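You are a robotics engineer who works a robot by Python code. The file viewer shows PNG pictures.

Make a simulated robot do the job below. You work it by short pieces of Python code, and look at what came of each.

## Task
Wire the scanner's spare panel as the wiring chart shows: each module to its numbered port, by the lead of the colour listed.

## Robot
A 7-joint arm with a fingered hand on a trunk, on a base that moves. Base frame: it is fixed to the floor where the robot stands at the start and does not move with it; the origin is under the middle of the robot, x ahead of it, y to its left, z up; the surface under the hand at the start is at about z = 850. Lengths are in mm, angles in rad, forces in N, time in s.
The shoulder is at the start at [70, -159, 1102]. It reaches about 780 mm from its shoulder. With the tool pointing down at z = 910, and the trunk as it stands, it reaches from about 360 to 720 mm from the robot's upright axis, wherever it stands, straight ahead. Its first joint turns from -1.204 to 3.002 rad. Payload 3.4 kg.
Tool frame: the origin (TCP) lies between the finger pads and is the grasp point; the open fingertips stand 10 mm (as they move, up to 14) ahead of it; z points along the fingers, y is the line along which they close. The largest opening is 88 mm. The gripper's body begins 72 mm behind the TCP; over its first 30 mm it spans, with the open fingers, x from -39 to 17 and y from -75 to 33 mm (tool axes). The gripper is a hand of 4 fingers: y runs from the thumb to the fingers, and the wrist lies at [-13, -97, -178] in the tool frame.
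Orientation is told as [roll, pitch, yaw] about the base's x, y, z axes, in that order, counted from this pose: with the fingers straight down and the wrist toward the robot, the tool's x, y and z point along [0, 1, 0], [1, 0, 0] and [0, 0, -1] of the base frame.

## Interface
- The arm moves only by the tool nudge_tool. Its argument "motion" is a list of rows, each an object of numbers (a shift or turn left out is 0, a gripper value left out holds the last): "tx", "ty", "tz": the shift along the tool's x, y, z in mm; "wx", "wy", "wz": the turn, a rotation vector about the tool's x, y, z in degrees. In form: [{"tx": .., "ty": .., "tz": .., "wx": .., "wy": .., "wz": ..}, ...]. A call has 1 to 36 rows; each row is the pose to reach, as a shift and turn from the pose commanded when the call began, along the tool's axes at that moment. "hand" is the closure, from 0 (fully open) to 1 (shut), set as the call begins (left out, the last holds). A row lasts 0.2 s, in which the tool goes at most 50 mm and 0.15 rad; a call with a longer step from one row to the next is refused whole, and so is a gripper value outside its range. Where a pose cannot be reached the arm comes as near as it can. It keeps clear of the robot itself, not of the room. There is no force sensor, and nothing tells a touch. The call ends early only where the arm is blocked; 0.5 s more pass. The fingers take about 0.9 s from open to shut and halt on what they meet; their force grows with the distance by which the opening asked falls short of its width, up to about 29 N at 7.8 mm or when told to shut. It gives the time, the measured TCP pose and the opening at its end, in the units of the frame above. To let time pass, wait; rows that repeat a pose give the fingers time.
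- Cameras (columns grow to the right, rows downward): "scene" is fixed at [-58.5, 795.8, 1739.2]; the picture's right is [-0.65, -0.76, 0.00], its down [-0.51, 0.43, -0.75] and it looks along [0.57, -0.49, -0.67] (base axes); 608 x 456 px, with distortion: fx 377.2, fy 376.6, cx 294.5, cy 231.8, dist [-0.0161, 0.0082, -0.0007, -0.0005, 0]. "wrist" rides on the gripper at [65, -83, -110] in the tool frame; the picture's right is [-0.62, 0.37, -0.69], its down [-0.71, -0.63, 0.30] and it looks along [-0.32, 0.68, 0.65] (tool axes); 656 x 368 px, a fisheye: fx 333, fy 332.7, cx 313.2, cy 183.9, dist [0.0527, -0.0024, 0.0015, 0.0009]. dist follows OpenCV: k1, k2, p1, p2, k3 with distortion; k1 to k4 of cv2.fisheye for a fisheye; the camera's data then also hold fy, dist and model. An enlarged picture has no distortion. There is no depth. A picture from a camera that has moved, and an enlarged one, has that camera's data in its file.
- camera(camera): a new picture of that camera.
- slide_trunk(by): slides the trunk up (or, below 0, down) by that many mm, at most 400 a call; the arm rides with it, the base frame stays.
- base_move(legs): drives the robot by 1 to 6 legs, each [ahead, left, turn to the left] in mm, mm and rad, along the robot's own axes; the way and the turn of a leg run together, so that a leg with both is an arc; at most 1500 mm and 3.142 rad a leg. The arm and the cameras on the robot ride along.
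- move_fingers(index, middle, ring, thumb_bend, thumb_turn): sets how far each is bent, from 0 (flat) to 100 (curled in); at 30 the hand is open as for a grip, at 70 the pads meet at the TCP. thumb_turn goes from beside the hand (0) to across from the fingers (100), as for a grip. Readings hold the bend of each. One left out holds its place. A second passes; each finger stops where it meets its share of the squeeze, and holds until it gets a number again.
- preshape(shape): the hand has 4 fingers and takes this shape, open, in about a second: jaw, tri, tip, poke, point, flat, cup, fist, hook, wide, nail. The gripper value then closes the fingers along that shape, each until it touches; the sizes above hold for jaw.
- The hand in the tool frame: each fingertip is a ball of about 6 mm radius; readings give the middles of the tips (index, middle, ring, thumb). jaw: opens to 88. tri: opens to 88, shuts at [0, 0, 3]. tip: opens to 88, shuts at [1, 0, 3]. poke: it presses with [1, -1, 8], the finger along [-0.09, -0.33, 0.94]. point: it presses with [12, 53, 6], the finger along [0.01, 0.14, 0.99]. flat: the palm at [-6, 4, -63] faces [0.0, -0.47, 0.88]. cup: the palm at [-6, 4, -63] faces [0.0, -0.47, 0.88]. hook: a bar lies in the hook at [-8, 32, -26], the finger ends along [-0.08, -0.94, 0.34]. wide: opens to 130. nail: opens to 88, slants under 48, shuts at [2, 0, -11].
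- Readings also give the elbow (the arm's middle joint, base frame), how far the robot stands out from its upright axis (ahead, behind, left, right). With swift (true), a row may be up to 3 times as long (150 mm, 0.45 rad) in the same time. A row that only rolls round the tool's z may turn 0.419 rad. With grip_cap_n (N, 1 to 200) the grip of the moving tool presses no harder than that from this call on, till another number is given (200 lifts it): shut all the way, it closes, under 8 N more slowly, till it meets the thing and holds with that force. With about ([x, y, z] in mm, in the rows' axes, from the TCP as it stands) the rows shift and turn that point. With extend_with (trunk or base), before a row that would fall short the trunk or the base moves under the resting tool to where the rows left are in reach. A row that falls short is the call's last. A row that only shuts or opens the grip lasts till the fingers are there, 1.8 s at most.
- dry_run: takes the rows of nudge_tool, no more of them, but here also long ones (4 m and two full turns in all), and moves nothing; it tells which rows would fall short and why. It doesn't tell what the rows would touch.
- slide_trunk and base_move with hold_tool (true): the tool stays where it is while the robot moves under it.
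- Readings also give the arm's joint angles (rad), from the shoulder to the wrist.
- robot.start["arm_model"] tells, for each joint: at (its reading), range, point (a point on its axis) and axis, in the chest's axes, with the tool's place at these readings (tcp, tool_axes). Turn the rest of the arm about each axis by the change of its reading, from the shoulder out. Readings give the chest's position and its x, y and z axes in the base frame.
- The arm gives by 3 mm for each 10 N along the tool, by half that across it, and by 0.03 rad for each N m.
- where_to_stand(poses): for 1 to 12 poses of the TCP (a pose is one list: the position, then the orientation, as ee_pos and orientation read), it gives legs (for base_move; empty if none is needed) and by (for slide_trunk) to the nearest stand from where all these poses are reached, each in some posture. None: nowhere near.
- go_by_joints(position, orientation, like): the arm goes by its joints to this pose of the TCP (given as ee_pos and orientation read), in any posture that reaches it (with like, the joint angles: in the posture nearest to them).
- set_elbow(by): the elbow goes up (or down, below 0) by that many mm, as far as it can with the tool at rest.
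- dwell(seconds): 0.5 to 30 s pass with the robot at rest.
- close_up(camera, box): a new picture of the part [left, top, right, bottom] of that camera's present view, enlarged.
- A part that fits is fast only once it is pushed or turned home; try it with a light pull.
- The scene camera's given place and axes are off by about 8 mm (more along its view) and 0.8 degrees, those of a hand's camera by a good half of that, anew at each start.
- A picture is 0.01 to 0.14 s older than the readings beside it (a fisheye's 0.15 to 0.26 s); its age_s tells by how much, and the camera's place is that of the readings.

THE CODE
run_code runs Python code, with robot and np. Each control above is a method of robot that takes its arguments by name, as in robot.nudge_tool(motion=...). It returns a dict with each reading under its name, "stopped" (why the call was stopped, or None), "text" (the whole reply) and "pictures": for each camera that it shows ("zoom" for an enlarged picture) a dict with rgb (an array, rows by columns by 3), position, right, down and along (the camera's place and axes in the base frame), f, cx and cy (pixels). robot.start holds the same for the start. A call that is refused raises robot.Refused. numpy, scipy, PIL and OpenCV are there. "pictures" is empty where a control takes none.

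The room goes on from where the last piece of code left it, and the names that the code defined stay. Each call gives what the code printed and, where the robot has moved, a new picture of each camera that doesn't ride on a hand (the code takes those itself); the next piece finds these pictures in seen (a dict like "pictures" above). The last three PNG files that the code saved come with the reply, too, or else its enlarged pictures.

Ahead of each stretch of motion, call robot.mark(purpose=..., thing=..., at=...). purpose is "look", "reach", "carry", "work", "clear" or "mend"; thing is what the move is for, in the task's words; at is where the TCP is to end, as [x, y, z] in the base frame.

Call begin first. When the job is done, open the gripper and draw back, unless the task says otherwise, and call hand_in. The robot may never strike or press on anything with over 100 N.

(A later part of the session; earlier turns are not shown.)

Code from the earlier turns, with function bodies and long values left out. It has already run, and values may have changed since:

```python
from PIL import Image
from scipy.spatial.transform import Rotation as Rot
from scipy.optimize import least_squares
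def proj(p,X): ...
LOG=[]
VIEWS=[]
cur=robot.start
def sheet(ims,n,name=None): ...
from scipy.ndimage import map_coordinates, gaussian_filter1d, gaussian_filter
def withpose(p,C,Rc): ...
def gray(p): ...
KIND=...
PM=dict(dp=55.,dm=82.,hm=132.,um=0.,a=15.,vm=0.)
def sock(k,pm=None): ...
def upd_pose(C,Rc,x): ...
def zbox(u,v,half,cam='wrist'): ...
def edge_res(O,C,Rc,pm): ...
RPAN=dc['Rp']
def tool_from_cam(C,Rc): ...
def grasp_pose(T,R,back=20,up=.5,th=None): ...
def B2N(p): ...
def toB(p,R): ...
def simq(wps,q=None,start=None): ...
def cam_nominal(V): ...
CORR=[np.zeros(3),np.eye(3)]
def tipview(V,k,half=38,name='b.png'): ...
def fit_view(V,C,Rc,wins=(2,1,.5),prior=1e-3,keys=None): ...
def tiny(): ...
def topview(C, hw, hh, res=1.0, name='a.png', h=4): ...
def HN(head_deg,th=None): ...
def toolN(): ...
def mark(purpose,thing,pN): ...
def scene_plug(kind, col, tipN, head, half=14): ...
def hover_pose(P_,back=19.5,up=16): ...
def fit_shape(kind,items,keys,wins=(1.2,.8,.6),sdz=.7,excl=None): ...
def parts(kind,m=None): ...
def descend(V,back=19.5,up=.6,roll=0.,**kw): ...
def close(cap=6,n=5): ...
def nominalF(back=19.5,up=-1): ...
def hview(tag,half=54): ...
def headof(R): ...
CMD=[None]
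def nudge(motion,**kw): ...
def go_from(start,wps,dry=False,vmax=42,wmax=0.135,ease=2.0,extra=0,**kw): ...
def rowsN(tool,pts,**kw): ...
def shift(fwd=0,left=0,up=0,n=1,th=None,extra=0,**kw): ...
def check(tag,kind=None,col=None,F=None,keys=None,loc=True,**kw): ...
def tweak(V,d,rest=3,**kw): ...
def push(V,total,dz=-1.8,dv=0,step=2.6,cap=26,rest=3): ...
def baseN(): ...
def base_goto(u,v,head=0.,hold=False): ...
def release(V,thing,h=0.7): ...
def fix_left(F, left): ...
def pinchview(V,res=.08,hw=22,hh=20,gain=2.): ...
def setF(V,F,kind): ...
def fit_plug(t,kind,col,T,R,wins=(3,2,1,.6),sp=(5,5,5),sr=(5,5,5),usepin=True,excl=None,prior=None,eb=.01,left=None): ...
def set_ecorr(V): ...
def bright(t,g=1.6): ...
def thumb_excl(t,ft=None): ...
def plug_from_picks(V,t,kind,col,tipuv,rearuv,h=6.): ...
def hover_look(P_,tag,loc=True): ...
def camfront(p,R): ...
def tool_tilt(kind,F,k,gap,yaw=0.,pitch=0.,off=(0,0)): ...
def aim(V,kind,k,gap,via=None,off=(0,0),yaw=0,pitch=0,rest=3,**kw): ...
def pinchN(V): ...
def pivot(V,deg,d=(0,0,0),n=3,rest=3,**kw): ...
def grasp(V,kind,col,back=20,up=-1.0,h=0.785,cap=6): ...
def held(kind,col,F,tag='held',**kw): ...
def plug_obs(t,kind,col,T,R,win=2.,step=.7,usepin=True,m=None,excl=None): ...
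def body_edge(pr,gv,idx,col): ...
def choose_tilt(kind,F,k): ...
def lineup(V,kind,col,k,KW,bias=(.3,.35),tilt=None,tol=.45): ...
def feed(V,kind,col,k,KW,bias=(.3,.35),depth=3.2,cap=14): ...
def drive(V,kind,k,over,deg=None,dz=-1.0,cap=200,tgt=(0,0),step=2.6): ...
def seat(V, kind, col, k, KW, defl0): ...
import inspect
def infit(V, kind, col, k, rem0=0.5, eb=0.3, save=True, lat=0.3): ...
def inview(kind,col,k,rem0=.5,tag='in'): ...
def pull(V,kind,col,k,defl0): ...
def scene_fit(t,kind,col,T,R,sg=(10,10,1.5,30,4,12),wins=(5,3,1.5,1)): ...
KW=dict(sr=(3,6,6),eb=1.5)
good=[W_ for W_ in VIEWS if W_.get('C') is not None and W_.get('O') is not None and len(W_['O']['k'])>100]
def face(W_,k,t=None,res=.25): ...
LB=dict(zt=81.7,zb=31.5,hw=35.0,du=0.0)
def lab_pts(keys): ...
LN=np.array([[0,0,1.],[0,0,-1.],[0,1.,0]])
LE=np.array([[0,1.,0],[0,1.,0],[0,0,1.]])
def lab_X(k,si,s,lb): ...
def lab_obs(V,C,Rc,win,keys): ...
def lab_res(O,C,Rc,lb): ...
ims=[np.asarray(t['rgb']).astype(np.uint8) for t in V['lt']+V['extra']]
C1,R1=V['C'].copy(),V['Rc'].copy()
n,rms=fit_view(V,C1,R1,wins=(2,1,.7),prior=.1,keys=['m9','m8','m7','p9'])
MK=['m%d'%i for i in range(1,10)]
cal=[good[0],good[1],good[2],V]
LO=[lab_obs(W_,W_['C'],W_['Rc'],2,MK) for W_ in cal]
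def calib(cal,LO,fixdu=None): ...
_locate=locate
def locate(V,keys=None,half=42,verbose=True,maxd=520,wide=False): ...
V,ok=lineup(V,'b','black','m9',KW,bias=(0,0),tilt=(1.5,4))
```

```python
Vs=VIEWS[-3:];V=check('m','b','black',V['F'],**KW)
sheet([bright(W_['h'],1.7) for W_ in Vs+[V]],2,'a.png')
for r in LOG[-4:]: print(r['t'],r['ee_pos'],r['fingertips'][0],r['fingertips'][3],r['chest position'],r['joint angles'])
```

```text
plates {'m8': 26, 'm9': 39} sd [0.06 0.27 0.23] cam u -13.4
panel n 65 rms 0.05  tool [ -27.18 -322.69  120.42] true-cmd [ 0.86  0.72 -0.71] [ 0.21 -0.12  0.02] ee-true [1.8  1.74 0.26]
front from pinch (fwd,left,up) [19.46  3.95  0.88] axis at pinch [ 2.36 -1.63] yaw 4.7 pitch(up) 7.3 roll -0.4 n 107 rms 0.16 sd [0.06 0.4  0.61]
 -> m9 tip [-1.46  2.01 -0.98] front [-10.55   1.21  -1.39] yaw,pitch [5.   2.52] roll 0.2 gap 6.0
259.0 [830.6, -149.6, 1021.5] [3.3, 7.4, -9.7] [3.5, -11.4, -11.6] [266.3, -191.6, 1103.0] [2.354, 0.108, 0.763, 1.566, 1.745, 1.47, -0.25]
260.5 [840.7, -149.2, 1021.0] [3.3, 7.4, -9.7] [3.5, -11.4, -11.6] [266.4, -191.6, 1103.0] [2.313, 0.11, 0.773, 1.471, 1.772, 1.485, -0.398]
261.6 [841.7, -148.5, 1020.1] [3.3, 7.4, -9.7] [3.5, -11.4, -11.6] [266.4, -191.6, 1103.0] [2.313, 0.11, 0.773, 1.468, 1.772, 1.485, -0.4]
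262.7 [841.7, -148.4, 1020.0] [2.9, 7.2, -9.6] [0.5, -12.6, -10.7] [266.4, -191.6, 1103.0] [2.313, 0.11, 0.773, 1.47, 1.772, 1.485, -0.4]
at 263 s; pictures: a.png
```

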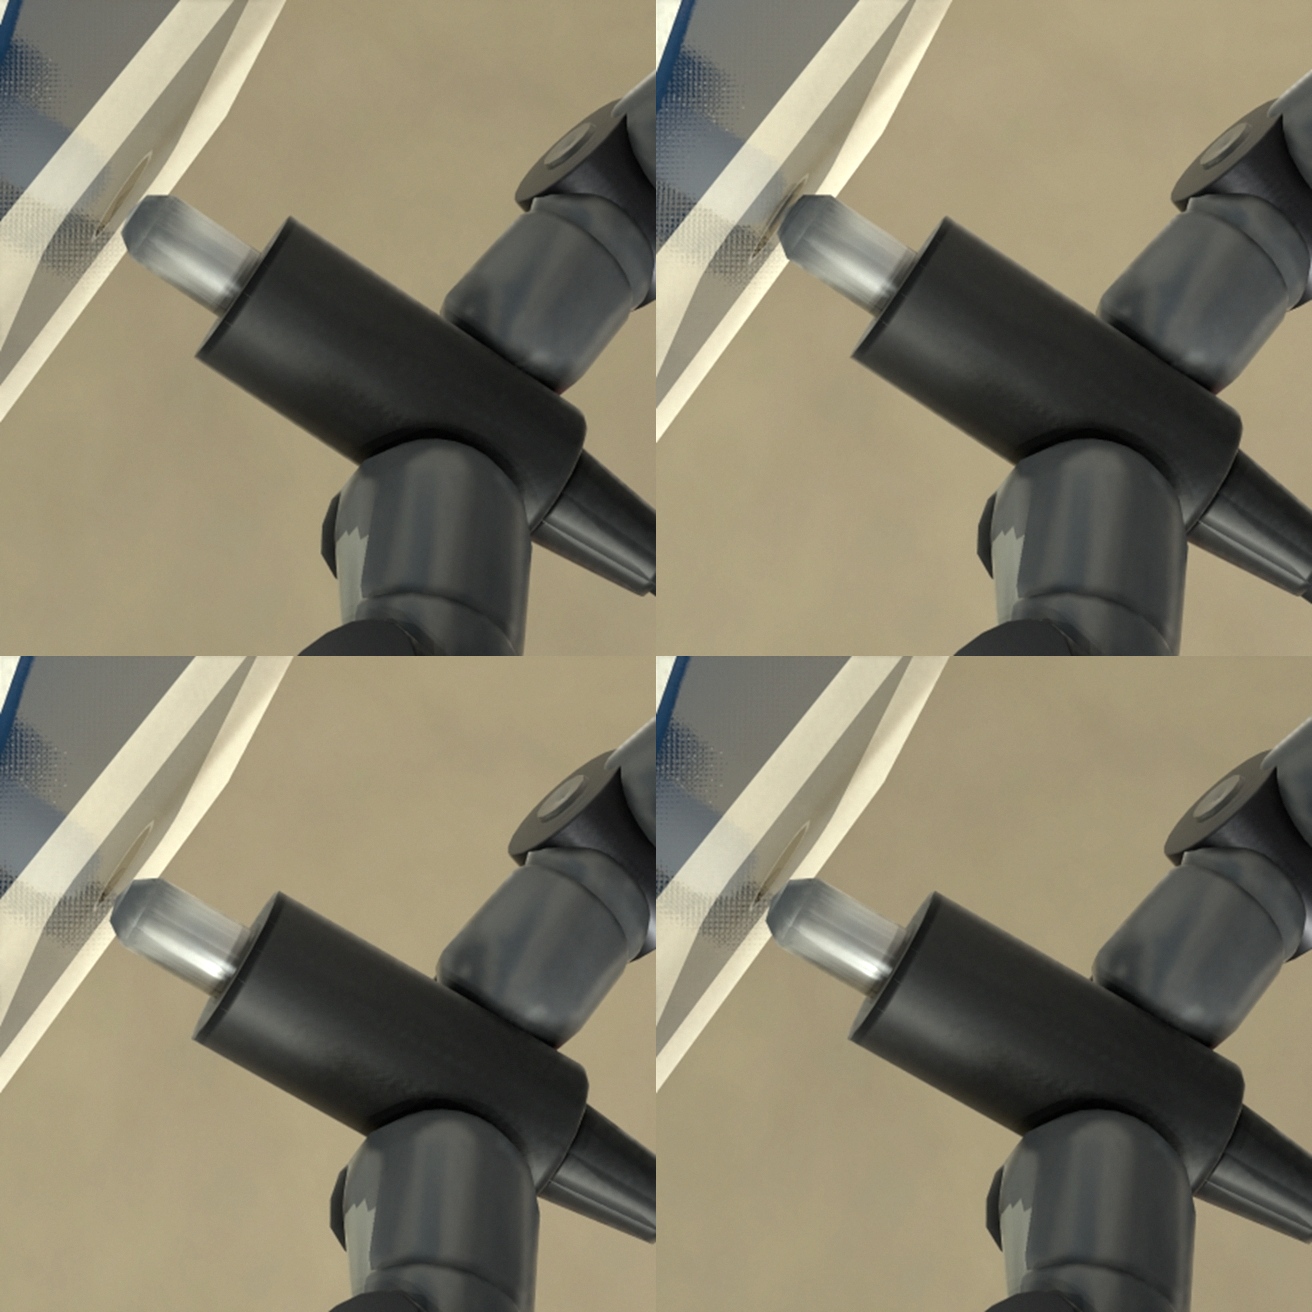

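```python
F=fix_left(V['F'],2.4);aim(V,'b','m9',2.2,off=(0,0),yaw=3,pitch=3,vmax=1.5)
V=check('m','b','black',V['F'],**KW);defl0=V['tool'][0]-CMD[0][0];tipview(V,'m9');print(cur['fingertips'][0],cur['fingertips'][3])
```

```text
5 rows t 263.8 q [ 2.31  0.1   0.77  1.46  1.78  1.51 -0.38]
plates {'m8': 22, 'm9': 40} sd [0.05 0.28 0.23] cam u -12.3
panel n 62 rms 0.05  tool [ -28.1  -323.95  120.82] true-cmd [ 0.74  0.55 -1.08] [-0.22  0.06  0.07] ee-true [0.69 0.83 0.26]
front from pinch (fwd,left,up) [19.51  3.87  1.19] axis at pinch [ 2.47 -1.3 ] yaw 4.1 pitch(up) 7.2 roll -0.3 n 105 rms 0.19 sd [0.05 0.45 0.68]
 -> m9 tip [-2.21 -0.22 -0.19] front [-11.32  -0.62  -0.62] yaw,pitch [2.54 2.71] roll -0.2 gap 5.8
[2.9, 7.2, -9.6] [1.8, -11.6, -11.7]
at 264 s; pictures: scene, a.png, b.png
```

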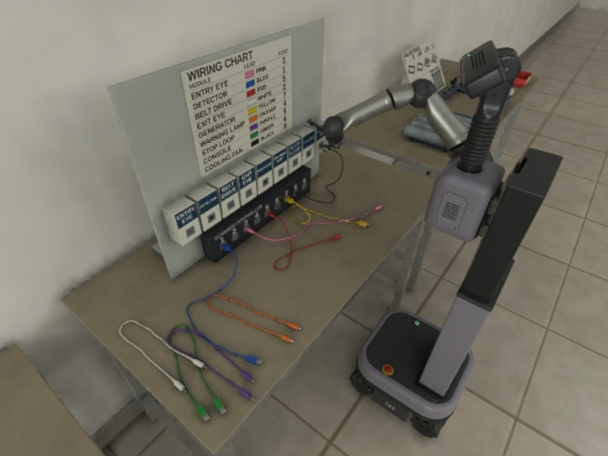

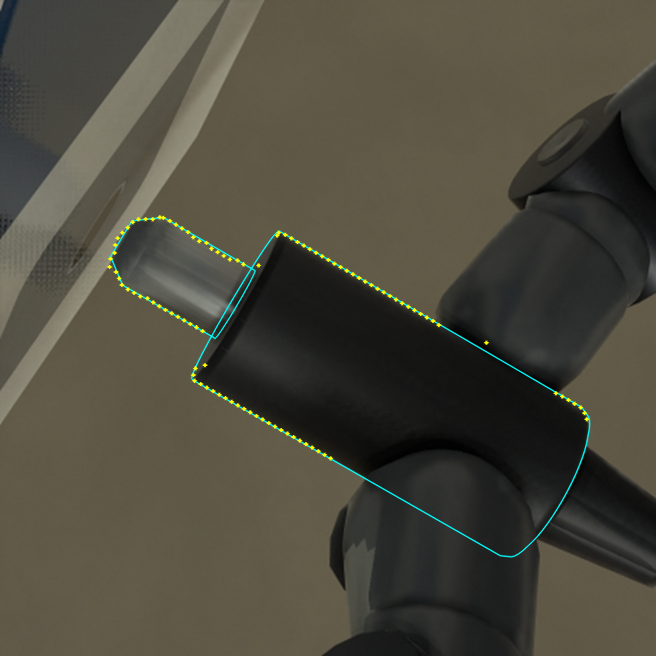

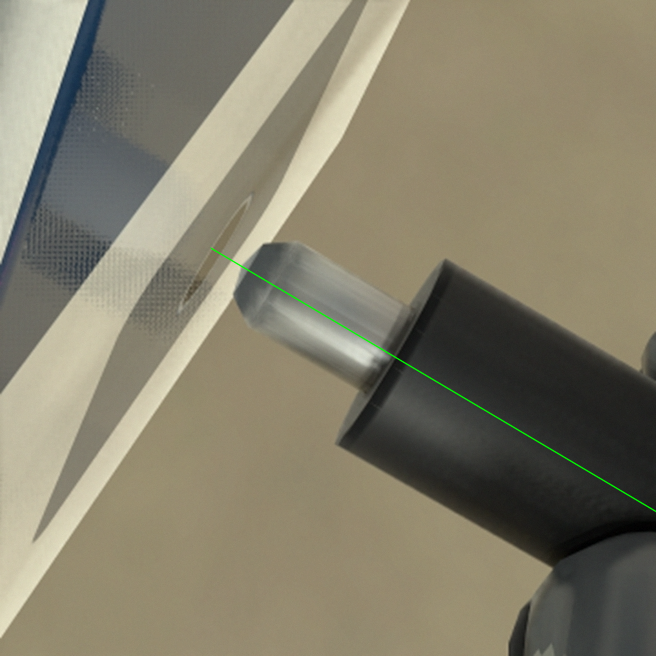

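```python
V=feed(V,'b','black','m9',KW,bias=(0,0),depth=2.6);tipview(V,'m9');print(cur['fingertips'][0],cur['fingertips'][3])
```

```text
plates {'m9': 38} sd [0.22 1.08 1.03] cam u -9.0
panel n 38 rms 0.04 POOR tool [ -24.96 -323.87  120.53] true-cmd [-0.92  0.42 -1.36] [-0.16  0.08  0.06] ee-true [1.74 2.51 2.05]
front from pinch (fwd,left,up) [19.23  3.15  0.29] axis at pinch [ 1.53 -2.18] yaw 4.8 pitch(up) 7.3 roll -0.4 n 83 rms 0.10 sd [0.09 0.39 0.59]
 -> m9 tip [ 0.56 -0.76 -1.35] front [-8.55 -1.27 -1.79] yaw,pitch [3.2  2.73] roll -0.1 gap 5.9
pinch [-27.8   -2.35  -2.71] camfront 4.6
[3.4, 7.0, -10.6] [1.8, -11.6, -11.7]
at 265 s; pictures: scene, a.png, b.png
```

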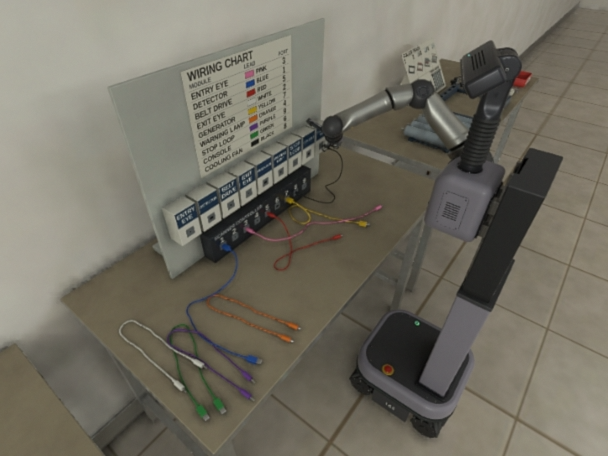

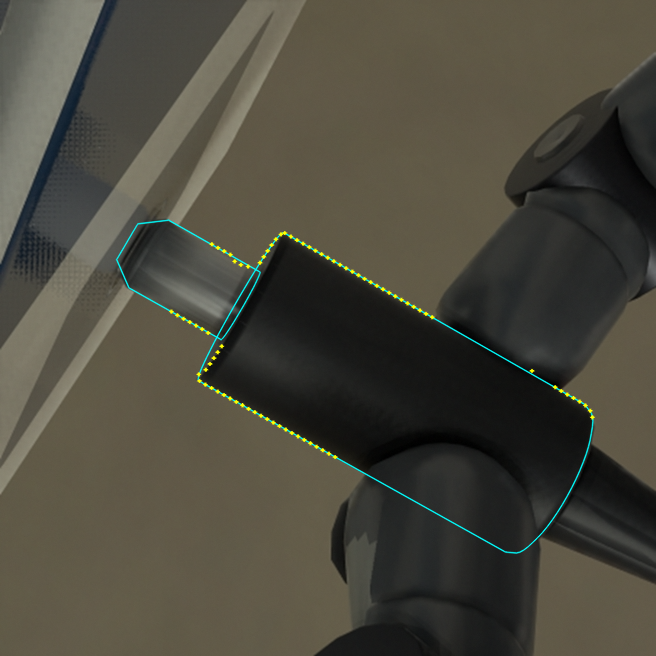

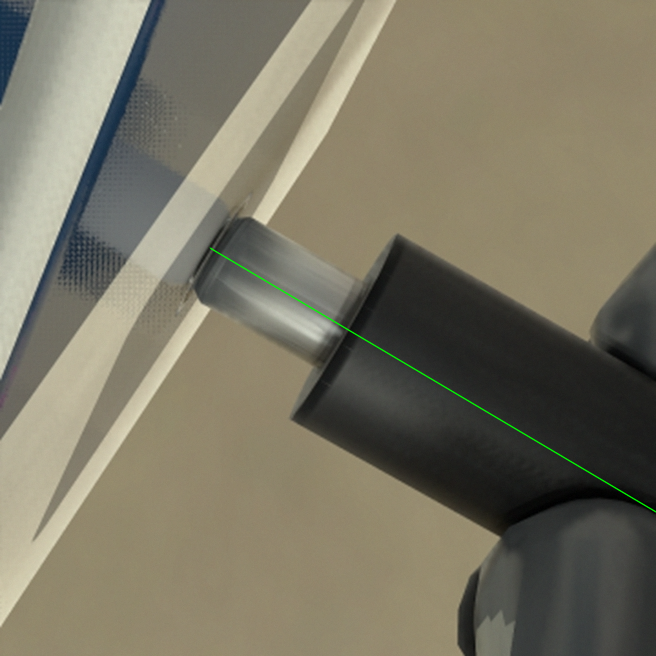

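```python
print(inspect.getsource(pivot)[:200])
Fg=pivot(V,2.0,d=(2.4,.4,.6),n=3,rest=3)
V=check('in','b','black',Fg,usepin=4,left=(2.0,.4),**KW);print('pinch',pinchN(V)-sock('m9'));tipview(V,'m9');print(cur['fingertips'][0],cur['fingertips'][3])
```

```text
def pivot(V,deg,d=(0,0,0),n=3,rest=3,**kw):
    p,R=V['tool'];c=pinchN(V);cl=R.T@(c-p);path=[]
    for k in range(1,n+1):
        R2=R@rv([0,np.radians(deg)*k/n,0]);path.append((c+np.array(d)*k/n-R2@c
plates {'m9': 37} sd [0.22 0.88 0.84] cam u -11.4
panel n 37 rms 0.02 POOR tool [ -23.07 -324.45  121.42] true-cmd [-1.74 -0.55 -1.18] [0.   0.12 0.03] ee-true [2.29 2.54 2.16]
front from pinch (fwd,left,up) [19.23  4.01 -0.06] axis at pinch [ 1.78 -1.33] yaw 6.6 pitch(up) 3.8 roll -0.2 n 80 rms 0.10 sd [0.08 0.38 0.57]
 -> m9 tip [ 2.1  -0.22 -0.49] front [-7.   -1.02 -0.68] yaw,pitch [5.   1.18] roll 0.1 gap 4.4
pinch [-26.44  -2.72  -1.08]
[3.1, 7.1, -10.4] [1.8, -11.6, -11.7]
at 267 s; pictures: scene, a.png, b.png
```

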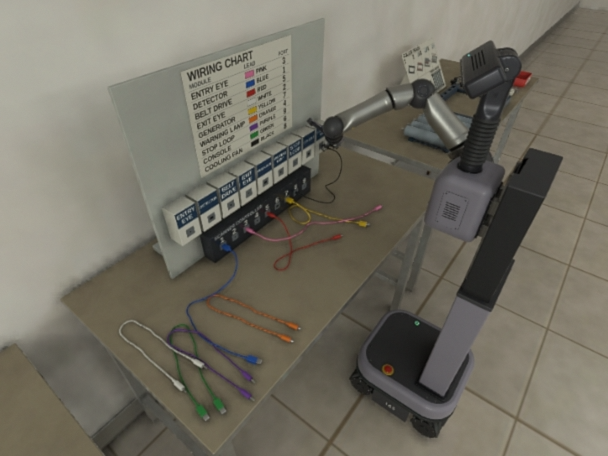

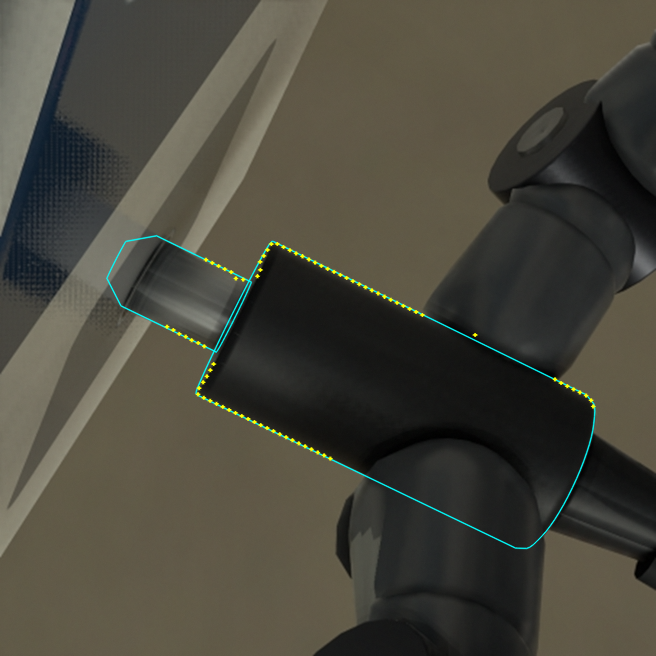

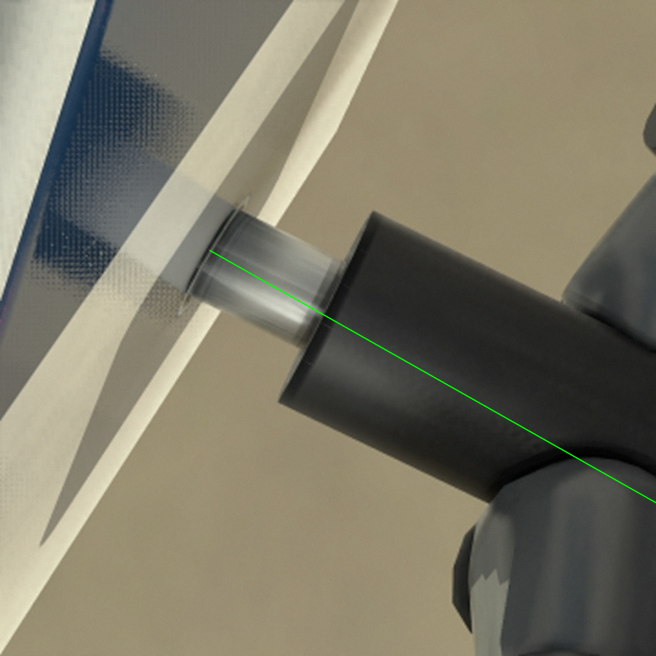

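```python
Fg=drive(V,'b','m9',8.0,deg=5.5,tgt=(.3,0));V=inview('b','black','m9',1.0);print('defl',V['tool'][0]-CMD[0][0]-defl0,cur['finger_gap']);tipview(V,'m9');pass
```

```text
pivot 5.5 push 15.0
plates {'m9': 34} sd [0.26 0.96 0.81] cam u -12.9
panel n 34 rms 0.06 POOR tool [ -12.43 -321.33  123.22] true-cmd [-7.01 -0.42  0.13] [ 0.04  0.   -0.2 ] ee-true [2.43 1.59 1.76]
in in-socket fit: front [ 1.04  0.1  -0.06] yaw,pitch [ 0.37 -0.09] n 59 rms 0.15 eb -0.55 fwd 17.8
defl [-7.75 -0.97  1.21] 3.1
at 269 s; pictures: scene, a.png, b.png
```

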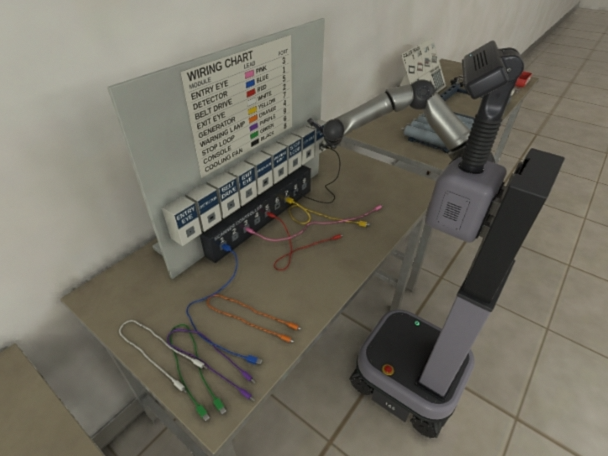

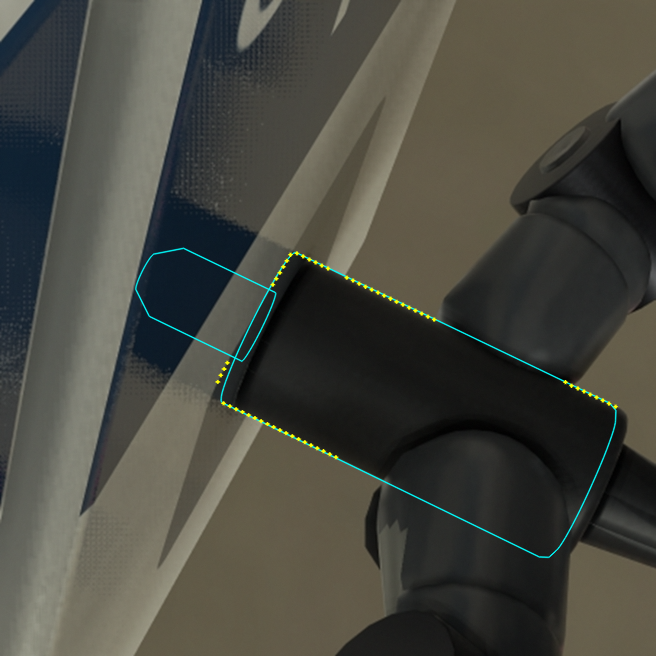

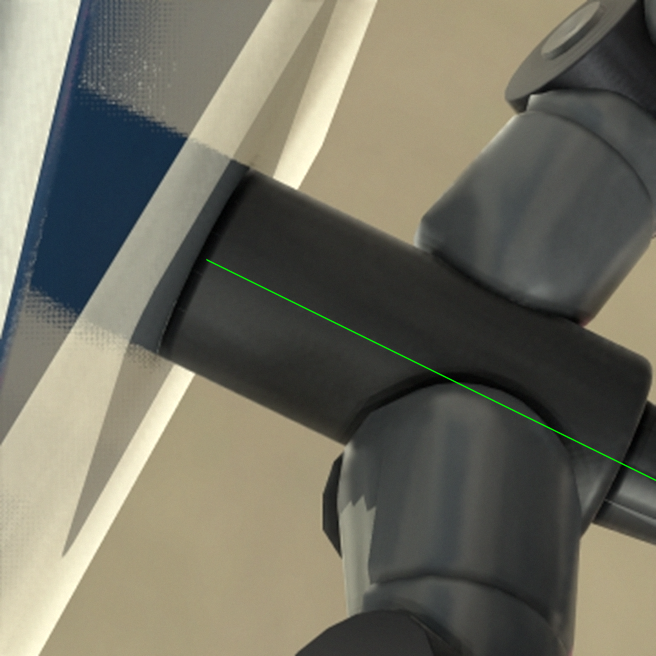

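```python
mark('work','black lead',V['tool'][0]+[-1,0,0]);V=pull(V,'b','black','m9',defl0);tipview(V,'m9',name='a.png')
topview([-200,-170],300,210,.6,'b.png',h=3);pass
```

```text
plates {'m9': 36} sd [0.25 0.76 0.67] cam u -15.6
panel n 36 rms 0.03  tool [ -15.08 -321.63  122.6 ] true-cmd [ 0.09  0.29 -1.69] [ 0.03  0.12 -0.01] ee-true [1.43 0.33 1.18]
pull in-socket fit: front [ 1.36  0.17 -0.09] yaw,pitch [-0.55  0.61] n 66 rms 0.19 eb -0.44 fwd 20.7
after pull: gap -1.36 defl [-0.65 -0.26 -0.61]
at 271 s; pictures: scene, a.png, b.png
```

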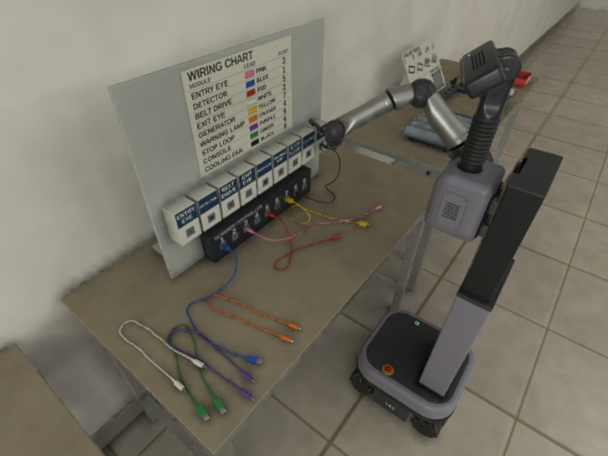

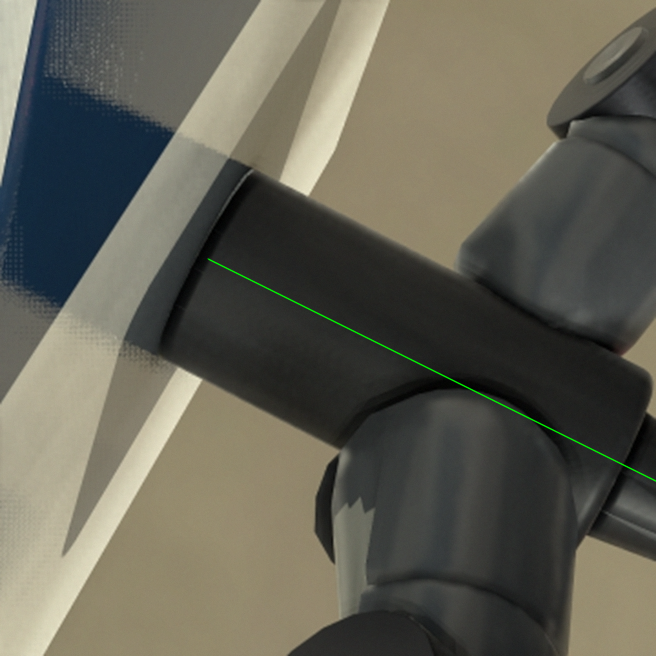

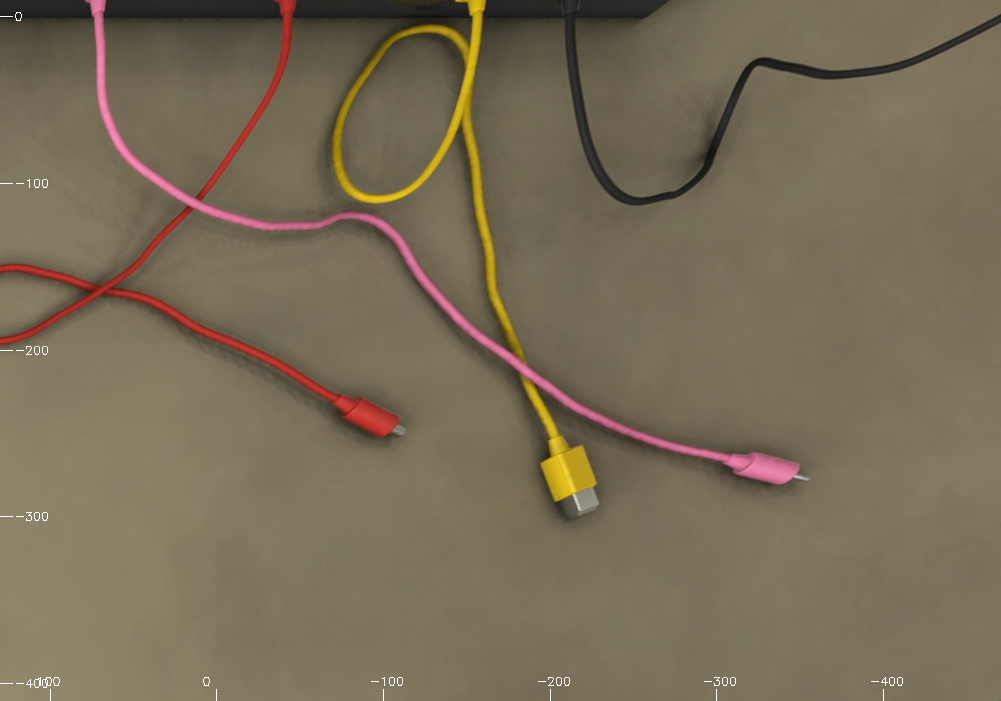

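```python
Vm9=V;Pp=scene_plug('j','pink',(-277,-352),258);Image.fromarray(Pp['im']).save('b.png')
release(V,'black lead',0.68);set_ecorr(V);st=V['tool'];hv=hover_pose(Pp,20,17)
wps=[(st[0]+[-10,0,20],st[1]),([-130,-335,140],HN(-25)),([-245,-335,40],HN(-85)),hv]
mark('reach','pink lead',hv[0]);go_from(st,wps,extra=4,wmax=.145,vmax=42)
V1=hover_look(Pp,'pink2')
```

```text
pink front [-275.66 -337.68  -44.  ] head -104.5 n 61
19 rows t 276.5 q [2.   0.2  0.73 1.71 2.58 1.45 1.34]
front from pinch (fwd,left,up) [ 19.47   1.2  -16.68] axis at pinch [  1.23 -16.69] yaw -0.1 pitch(up) 0.0 roll -0.3 n 153 rms 0.15 sd [0.04 0.21 0.36]
plug by readings [-275.4  -336.3   -43.86] expected [-275.66 -337.68  -44.  ]
at 277 s; pictures: scene, b.png, a.png
```

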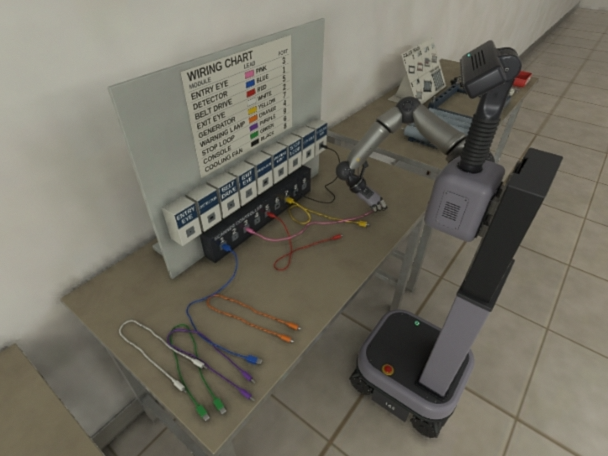

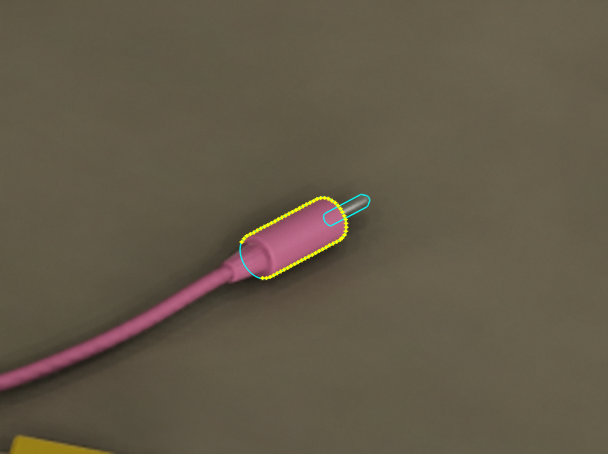

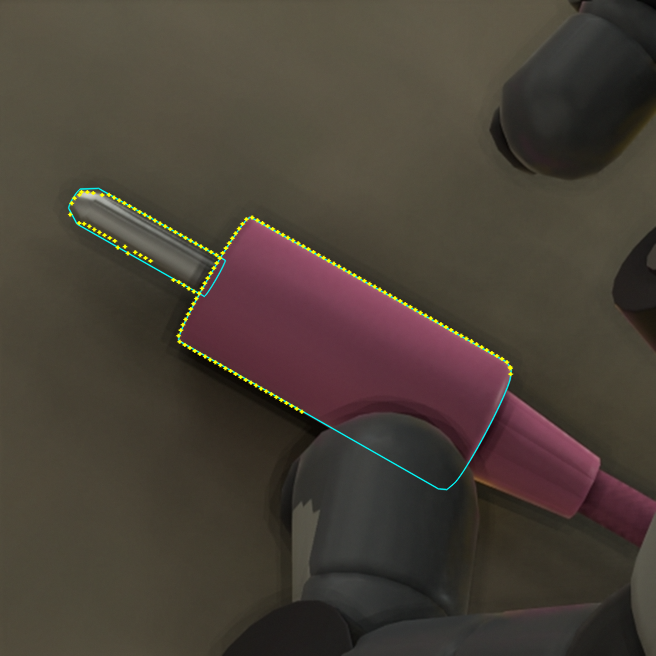

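```python
def take(V1,kind,col,back=19.5,up=-.8,h=None):
    g=grasp_pose(V1['toolE'][0]+V1['toolE'][1]@V1['F']['T'],V1['toolE'][1]@V1['F']['R'],back,up);mark('reach',col+' lead',g[0])
    return grasp(V1,kind,col,back=back,up=up,h=h or (.735 if kind=='u' else .785),cap=6)
V2=take(V1,'j','pink')
```

```text
5 rows t 277.7 q [1.96 0.18 0.72 1.68 2.57 1.43 1.33]
front from pinch (fwd,left,up) [19.6   1.89  0.26] axis at pinch [1.72 0.28] yaw 0.5 pitch(up) -0.1 roll 0.0 n 149 rms 0.20 sd [0.05 0.25 0.37]
gap 8.0 [2.8, 8.5, -10.4] [2.5, -11.9, -11.7] read-cmd [-0.2   0.62 -1.49]
at 279 s; pictures: scene, a.png
```

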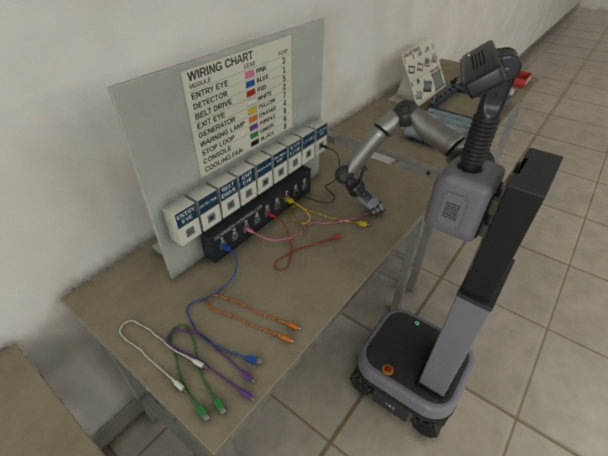

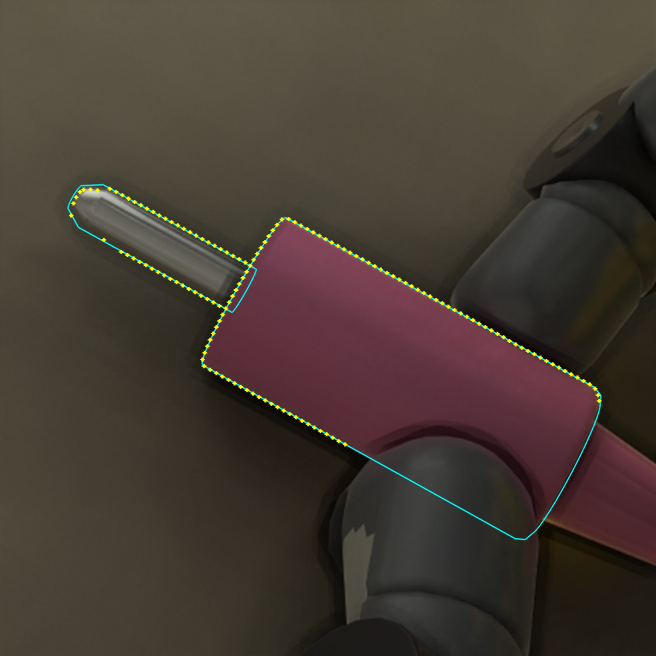

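```python
KW=dict(sr=(3,6,6),eb=.3);st=toolN();F=V2['F']
wps=[(st[0]+[0,3,25],st[1]),([-235,-280,70],HN(280)),([-175,-262,140],HN(335))]
q=simq([toB(np.array(p,float),R) for p,R in wps],start=toB(*st));print(q[::4])
mark('carry','pink lead',sock('m1')+[-38,0,-10]);go_from(st,wps,wmax=.145,vmax=40,grip_cap_n=10)
base_goto(-615,375)
V3=held('j','pink',F);Image.fromarray(np.asarray(V3['W']['rgb']).astype(np.uint8)).save('b.png')
```

```text
[[ 1.92  0.25  0.81  1.7   2.5   1.49  1.4   0.  ]
 [ 2.01  0.13  1.11  1.56  2.41  1.93  1.23  0.  ]
 [ 2.23 -0.01  1.07  1.55  2.26  1.99  0.69  0.72]
 [ 2.33  0.03  1.08  1.68  2.05  1.9   0.35  0.  ]]
13 rows t 282.7 q [ 2.48 -0.07  0.93  1.67  2.19  1.76  0.25]
base (array([-616.11,  359.57]), np.float64(0.030934321556619376)) tool [-192.02  361.6   140.9 ]
front from pinch (fwd,left,up) [19.99  2.49  2.13] axis at pinch [ 1.55 -1.1 ] yaw 2.7 pitch(up) 9.2 roll -0.2 n 165 rms 0.27 sd [0.04 0.22 0.32]
at 287 s; pictures: scene, a.png, b.png
```

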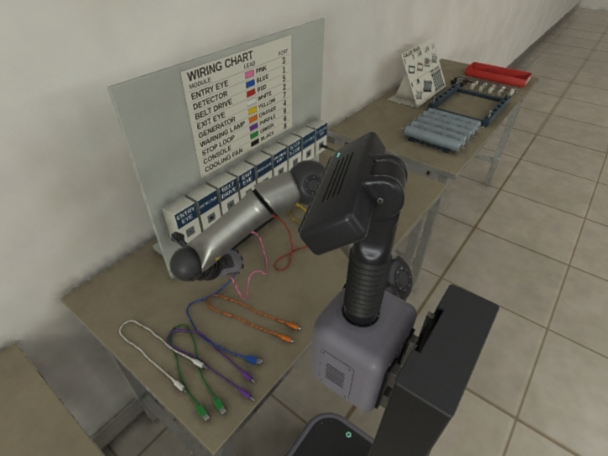

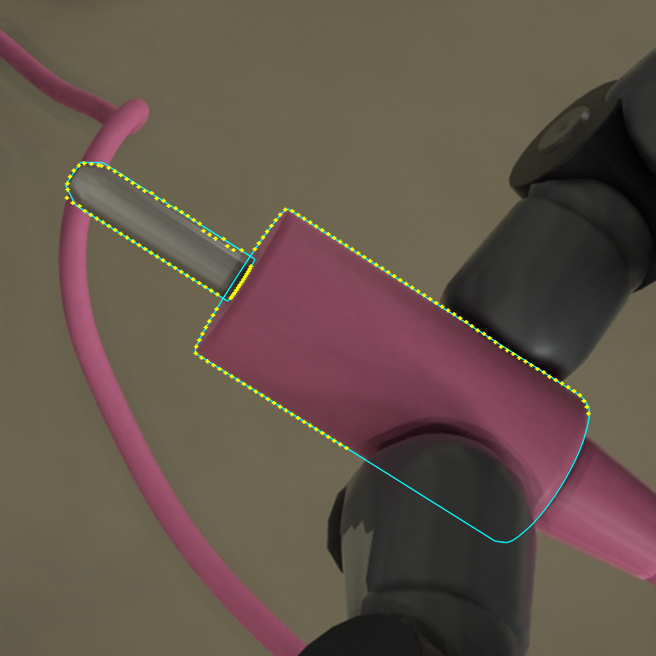

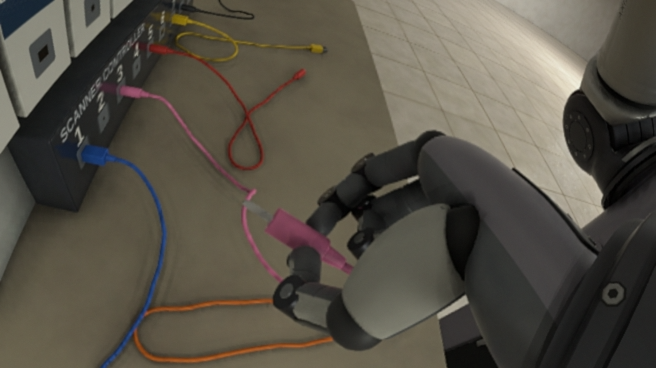

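```python
F=V3['F'];st=toolN();tg=tool_tilt('j',F,'m1',9,2,5);print(camfront(*tool_tilt('j',F,'m1',2.4,2,5)))
go_from(st,[(tg[0]+[-45,4,3],HN(-4)),tg],extra=4,wmax=.12,vmax=36)
V=check('m','j','pink',F,**KW);tipview(V,'m1');pass
```

```text
-6.12015023949246
11 rows t 288.9 q [ 2.28  0.05  0.79  1.4   1.79  1.52 -0.38]
plates {'m1': 39, 'm2': 33, 'm3': 31, 'p1': 12} sd [0.04 0.06 0.17] cam u -26.0
panel n 115 rms 0.10  tool [-40.31 317.13 119.03] true-cmd [-0.39 -0.15 -0.17] [-0.31  0.2  -0.05] ee-true [0.5  1.26 1.35]
front from pinch (fwd,left,up) [20.34  1.82  2.31] axis at pinch [ 1.56 -1.21] yaw 0.7 pitch(up) 9.8 roll 0.1 n 166 rms 0.36 sd [0.04 0.23 0.34]
 -> m1 tip [-9.   -1.25  0.03] front [-22.73  -1.26  -1.29] yaw,pitch [0.05 5.45] roll 0.1 gap 6.0
at 289 s; pictures: scene, a.png, b.png
```

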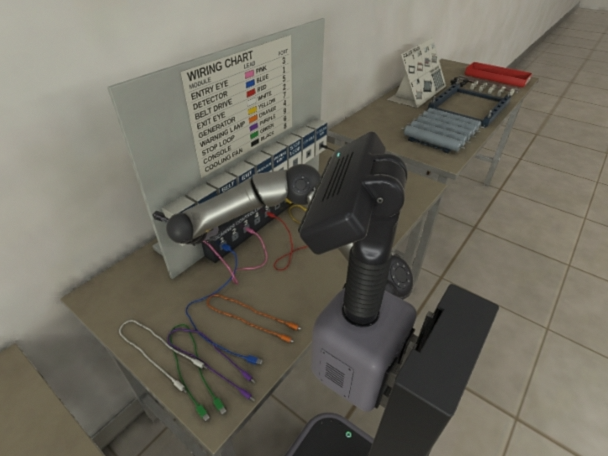

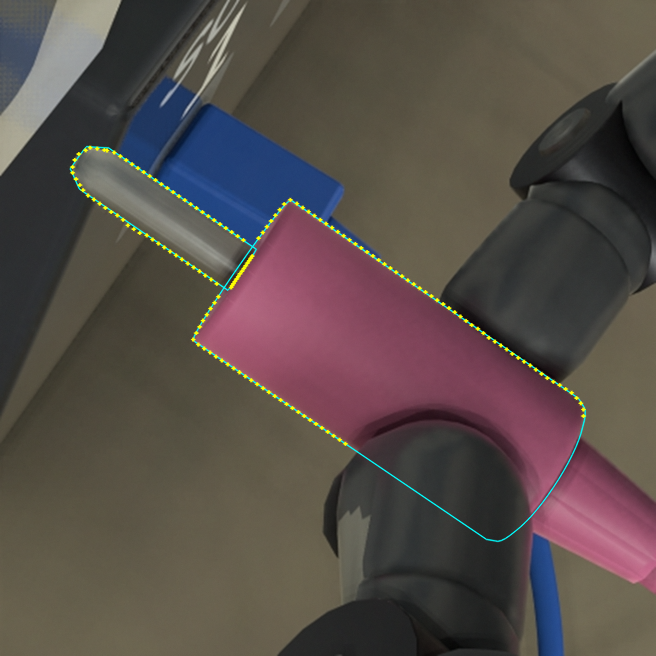

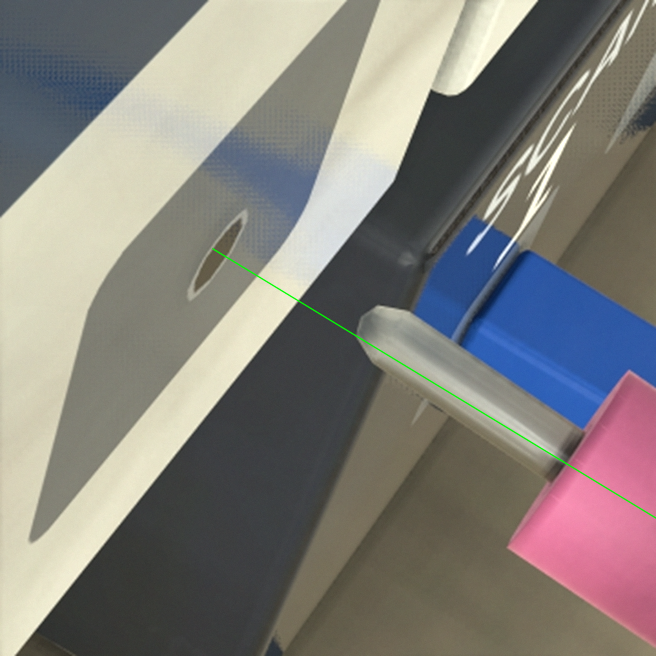

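```python
mark('work','pink lead',sock('m1')+[-15,0,-9.5])
V,ok=lineup(V,'j','pink','m1',KW,bias=(-.1,-.2),tilt=(1,5.3));print(ok);defl0=V['tool'][0]-CMD[0][0]
if ok: V=feed(V,'j','pink','m1',KW,bias=(-.1,-.2),depth=3.8)
tipview(V,'m1');pass
```

```text
tilt 1 5.3
6 rows t 290.2 q [ 2.27  0.06  0.79  1.37  1.78  1.5  -0.42]
plates {'m1': 34, 'm2': 26, 'm3': 30, 'p1': 8} sd [0.04 0.08 0.25] cam u -19.0
panel n 98 rms 0.08  tool [-32.69 317.39 118.24] true-cmd [ 0.65 -0.55 -0.85] [0.04 0.42 0.03] ee-true [1.4  1.96 0.24]
front from pinch (fwd,left,up) [20.15  1.49  2.22] axis at pinch [ 1.91 -0.95] yaw -1.2 pitch(up) 8.9 roll 0.5 n 168 rms 0.35 sd [0.03 0.24 0.34]
 -> m1 tip [-1.49 -1.32 -1.26] front [-15.25  -1.11  -2.26] yaw,pitch [-0.87  4.17] roll 0.8 gap 6.0
plates {'m1': 35, 'm2': 26, 'm3': 29, 'p1': 7} sd [0.04 0.08 0.25] cam u -19.0
panel n 97 rms 0.09  tool [-32.64 318.09 118.95] true-cmd [ 0.51 -0.95 -1.09] [-0.03  0.4   0.03] ee-true [0.19 2.08 1.73]
front from pinch (fwd,left,up) [20.16  1.41  2.12] axis at pinch [ 1.84 -1.08] yaw -1.2 pitch(up) 9.0 roll 0.5 n 168 rms 0.46 sd [0.03 0.24 0.35]
 -> m1 tip [-1.45 -0.69 -0.61] front [-15.21  -0.47  -1.64] yaw,pitch [-0.9   4.28] roll 0.7 gap 5.9
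plates {'m1': 35, 'm2': 26, 'm3': 28, 'p1': 12} sd [0.04 0.09 0.25] cam u -18.5
panel n 101 rms 0.12  tool [-32.14 318.54 119.49] true-cmd [ 0.86 -1.04 -0.92] [0.01 0.42 0.05] ee-true [0.24 1.94 1.58]
front from pinch (fwd,left,up) [19.62  2.75  1.28] axis at pinch [ 1.49 -1.89] yaw 3.7 pitch(up) 9.2 roll -0.3 n 164 rms 0.41 sd [0.03 0.24 0.35]
 -> m1 tip [-1.59  2.27 -0.82] front [-15.32   1.32  -1.89] yaw,pitch [3.98 4.44] roll 0.4 gap 6.0
False
at 293 s; pictures: scene, a.png, b.png
```

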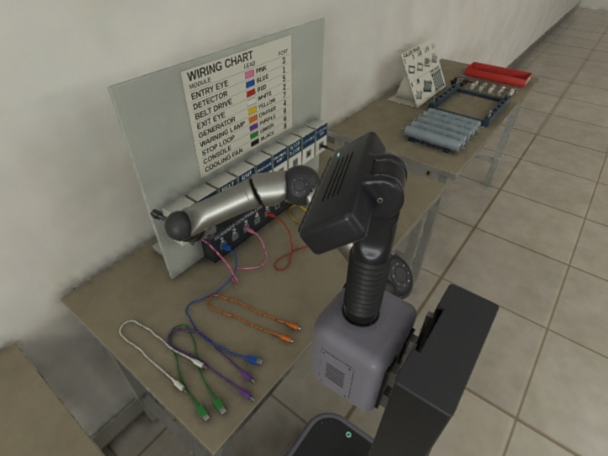

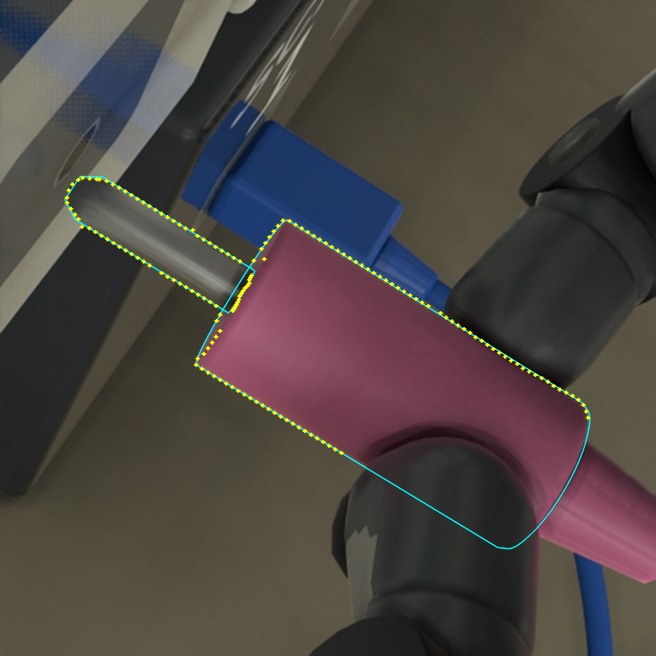

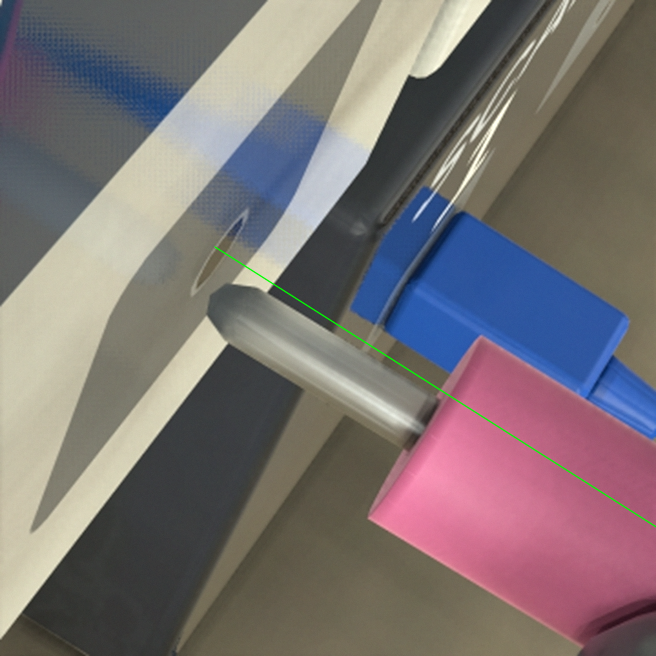

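```python
for r in LOG[-7:]: print(r['t'],r['fingertips'][0],r['fingertips'][3],r.get('finger bends',r.get('bends')))
print([k for k in cur])
aim(V,'j','m1',2.2,off=(-.1,-.1),yaw=2.5,pitch=4.6,vmax=1.5)
V=check('m','j','pink',V['F'],**KW);defl0=V['tool'][0]-CMD[0][0];e=V['tip']-sock('m1')-[0,-.1,-.2]
if np.hypot(e[1],e[2])<.8: V=feed(V,'j','pink','m1',KW,bias=(-.1,-.2),depth=4.6)
tipview(V,'m1');pass
```

```text
279.4 [2.8, 8.5, -10.4] [2.5, -11.9, -11.7] None
282.7 [3.1, 8.0, -10.3] [2.5, -11.9, -11.7] None
286.5 [3.1, 8.0, -10.3] [2.5, -11.9, -11.7] None
288.9 [3.1, 8.0, -10.3] [2.5, -11.3, -12.5] None
290.2 [3.1, 8.0, -10.3] [2.5, -11.3, -12.5] None
291.5 [3.1, 8.0, -10.3] [3.8, -12.4, -11.6] None
292.8 [3.1, 8.0, -10.3] [1.8, -11.7, -10.6] None
['stopped', 'text', 't', 'ee_pos', 'orientation', 'finger_gap', 'shape', 'bend', 'fingertips', 'joint angles', 'elbow', "joints allow a turn about the tool's z of", 'trunk travel left (down, up)', 'robot x, y, heading', 'stands out', 'chest position', 'chest axes', 'pictures']
5 rows t 293.9 q [ 2.26  0.04  0.79  1.35  1.79  1.53 -0.4 ]
plates {'m1': 35, 'm2': 25, 'm3': 28, 'p1': 8} sd [0.04 0.09 0.26] cam u -17.8
panel n 96 rms 0.06  tool [-33.   317.56 119.83] true-cmd [ 0.66 -0.43 -1.22] [-0.23  0.34  0.01] ee-true [1.03 1.41 0.55]
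front from pinch (fwd,left,up) [19.63  2.8   1.28] axis at pinch [ 1.5  -1.88] yaw 3.8 pitch(up) 9.1 roll -0.3 n 160 rms 0.39 sd [0.04 0.24 0.36]
 -> m1 tip [-2.42  0.6  -0.38] front [-16.16  -0.02  -1.5 ] yaw,pitch [2.57 4.63] roll 0.0 gap 6.0
plates {'m1': 31, 'm2': 22, 'm3': 16, 'p1': 7} sd [0.05 0.18 0.48] cam u -11.3
panel n 76 rms 0.11  tool [-26.7  315.66 120.41] true-cmd [-0.05 -1.62 -0.66] [-0.26  0.33 -0.1 ] ee-true [-0.7   0.53  2.27]
front from pinch (fwd,left,up) [19.32  3.67  1.67] axis at pinch [ 0.64 -1.94] yaw 8.9 pitch(up) 10.5 roll -1.2 n 126 rms 0.25 sd [0.07 0.31 0.46]
 -> m1 tip [3.5  0.74 0.95] front [-10.11  -1.06  -0.5 ] yaw,pitch [7.47 6.01] roll -0.5 gap 5.0
pinch [-29.46  -3.62  -2.56] camfront 2.2
at 296 s; pictures: scene, a.png, b.png
```

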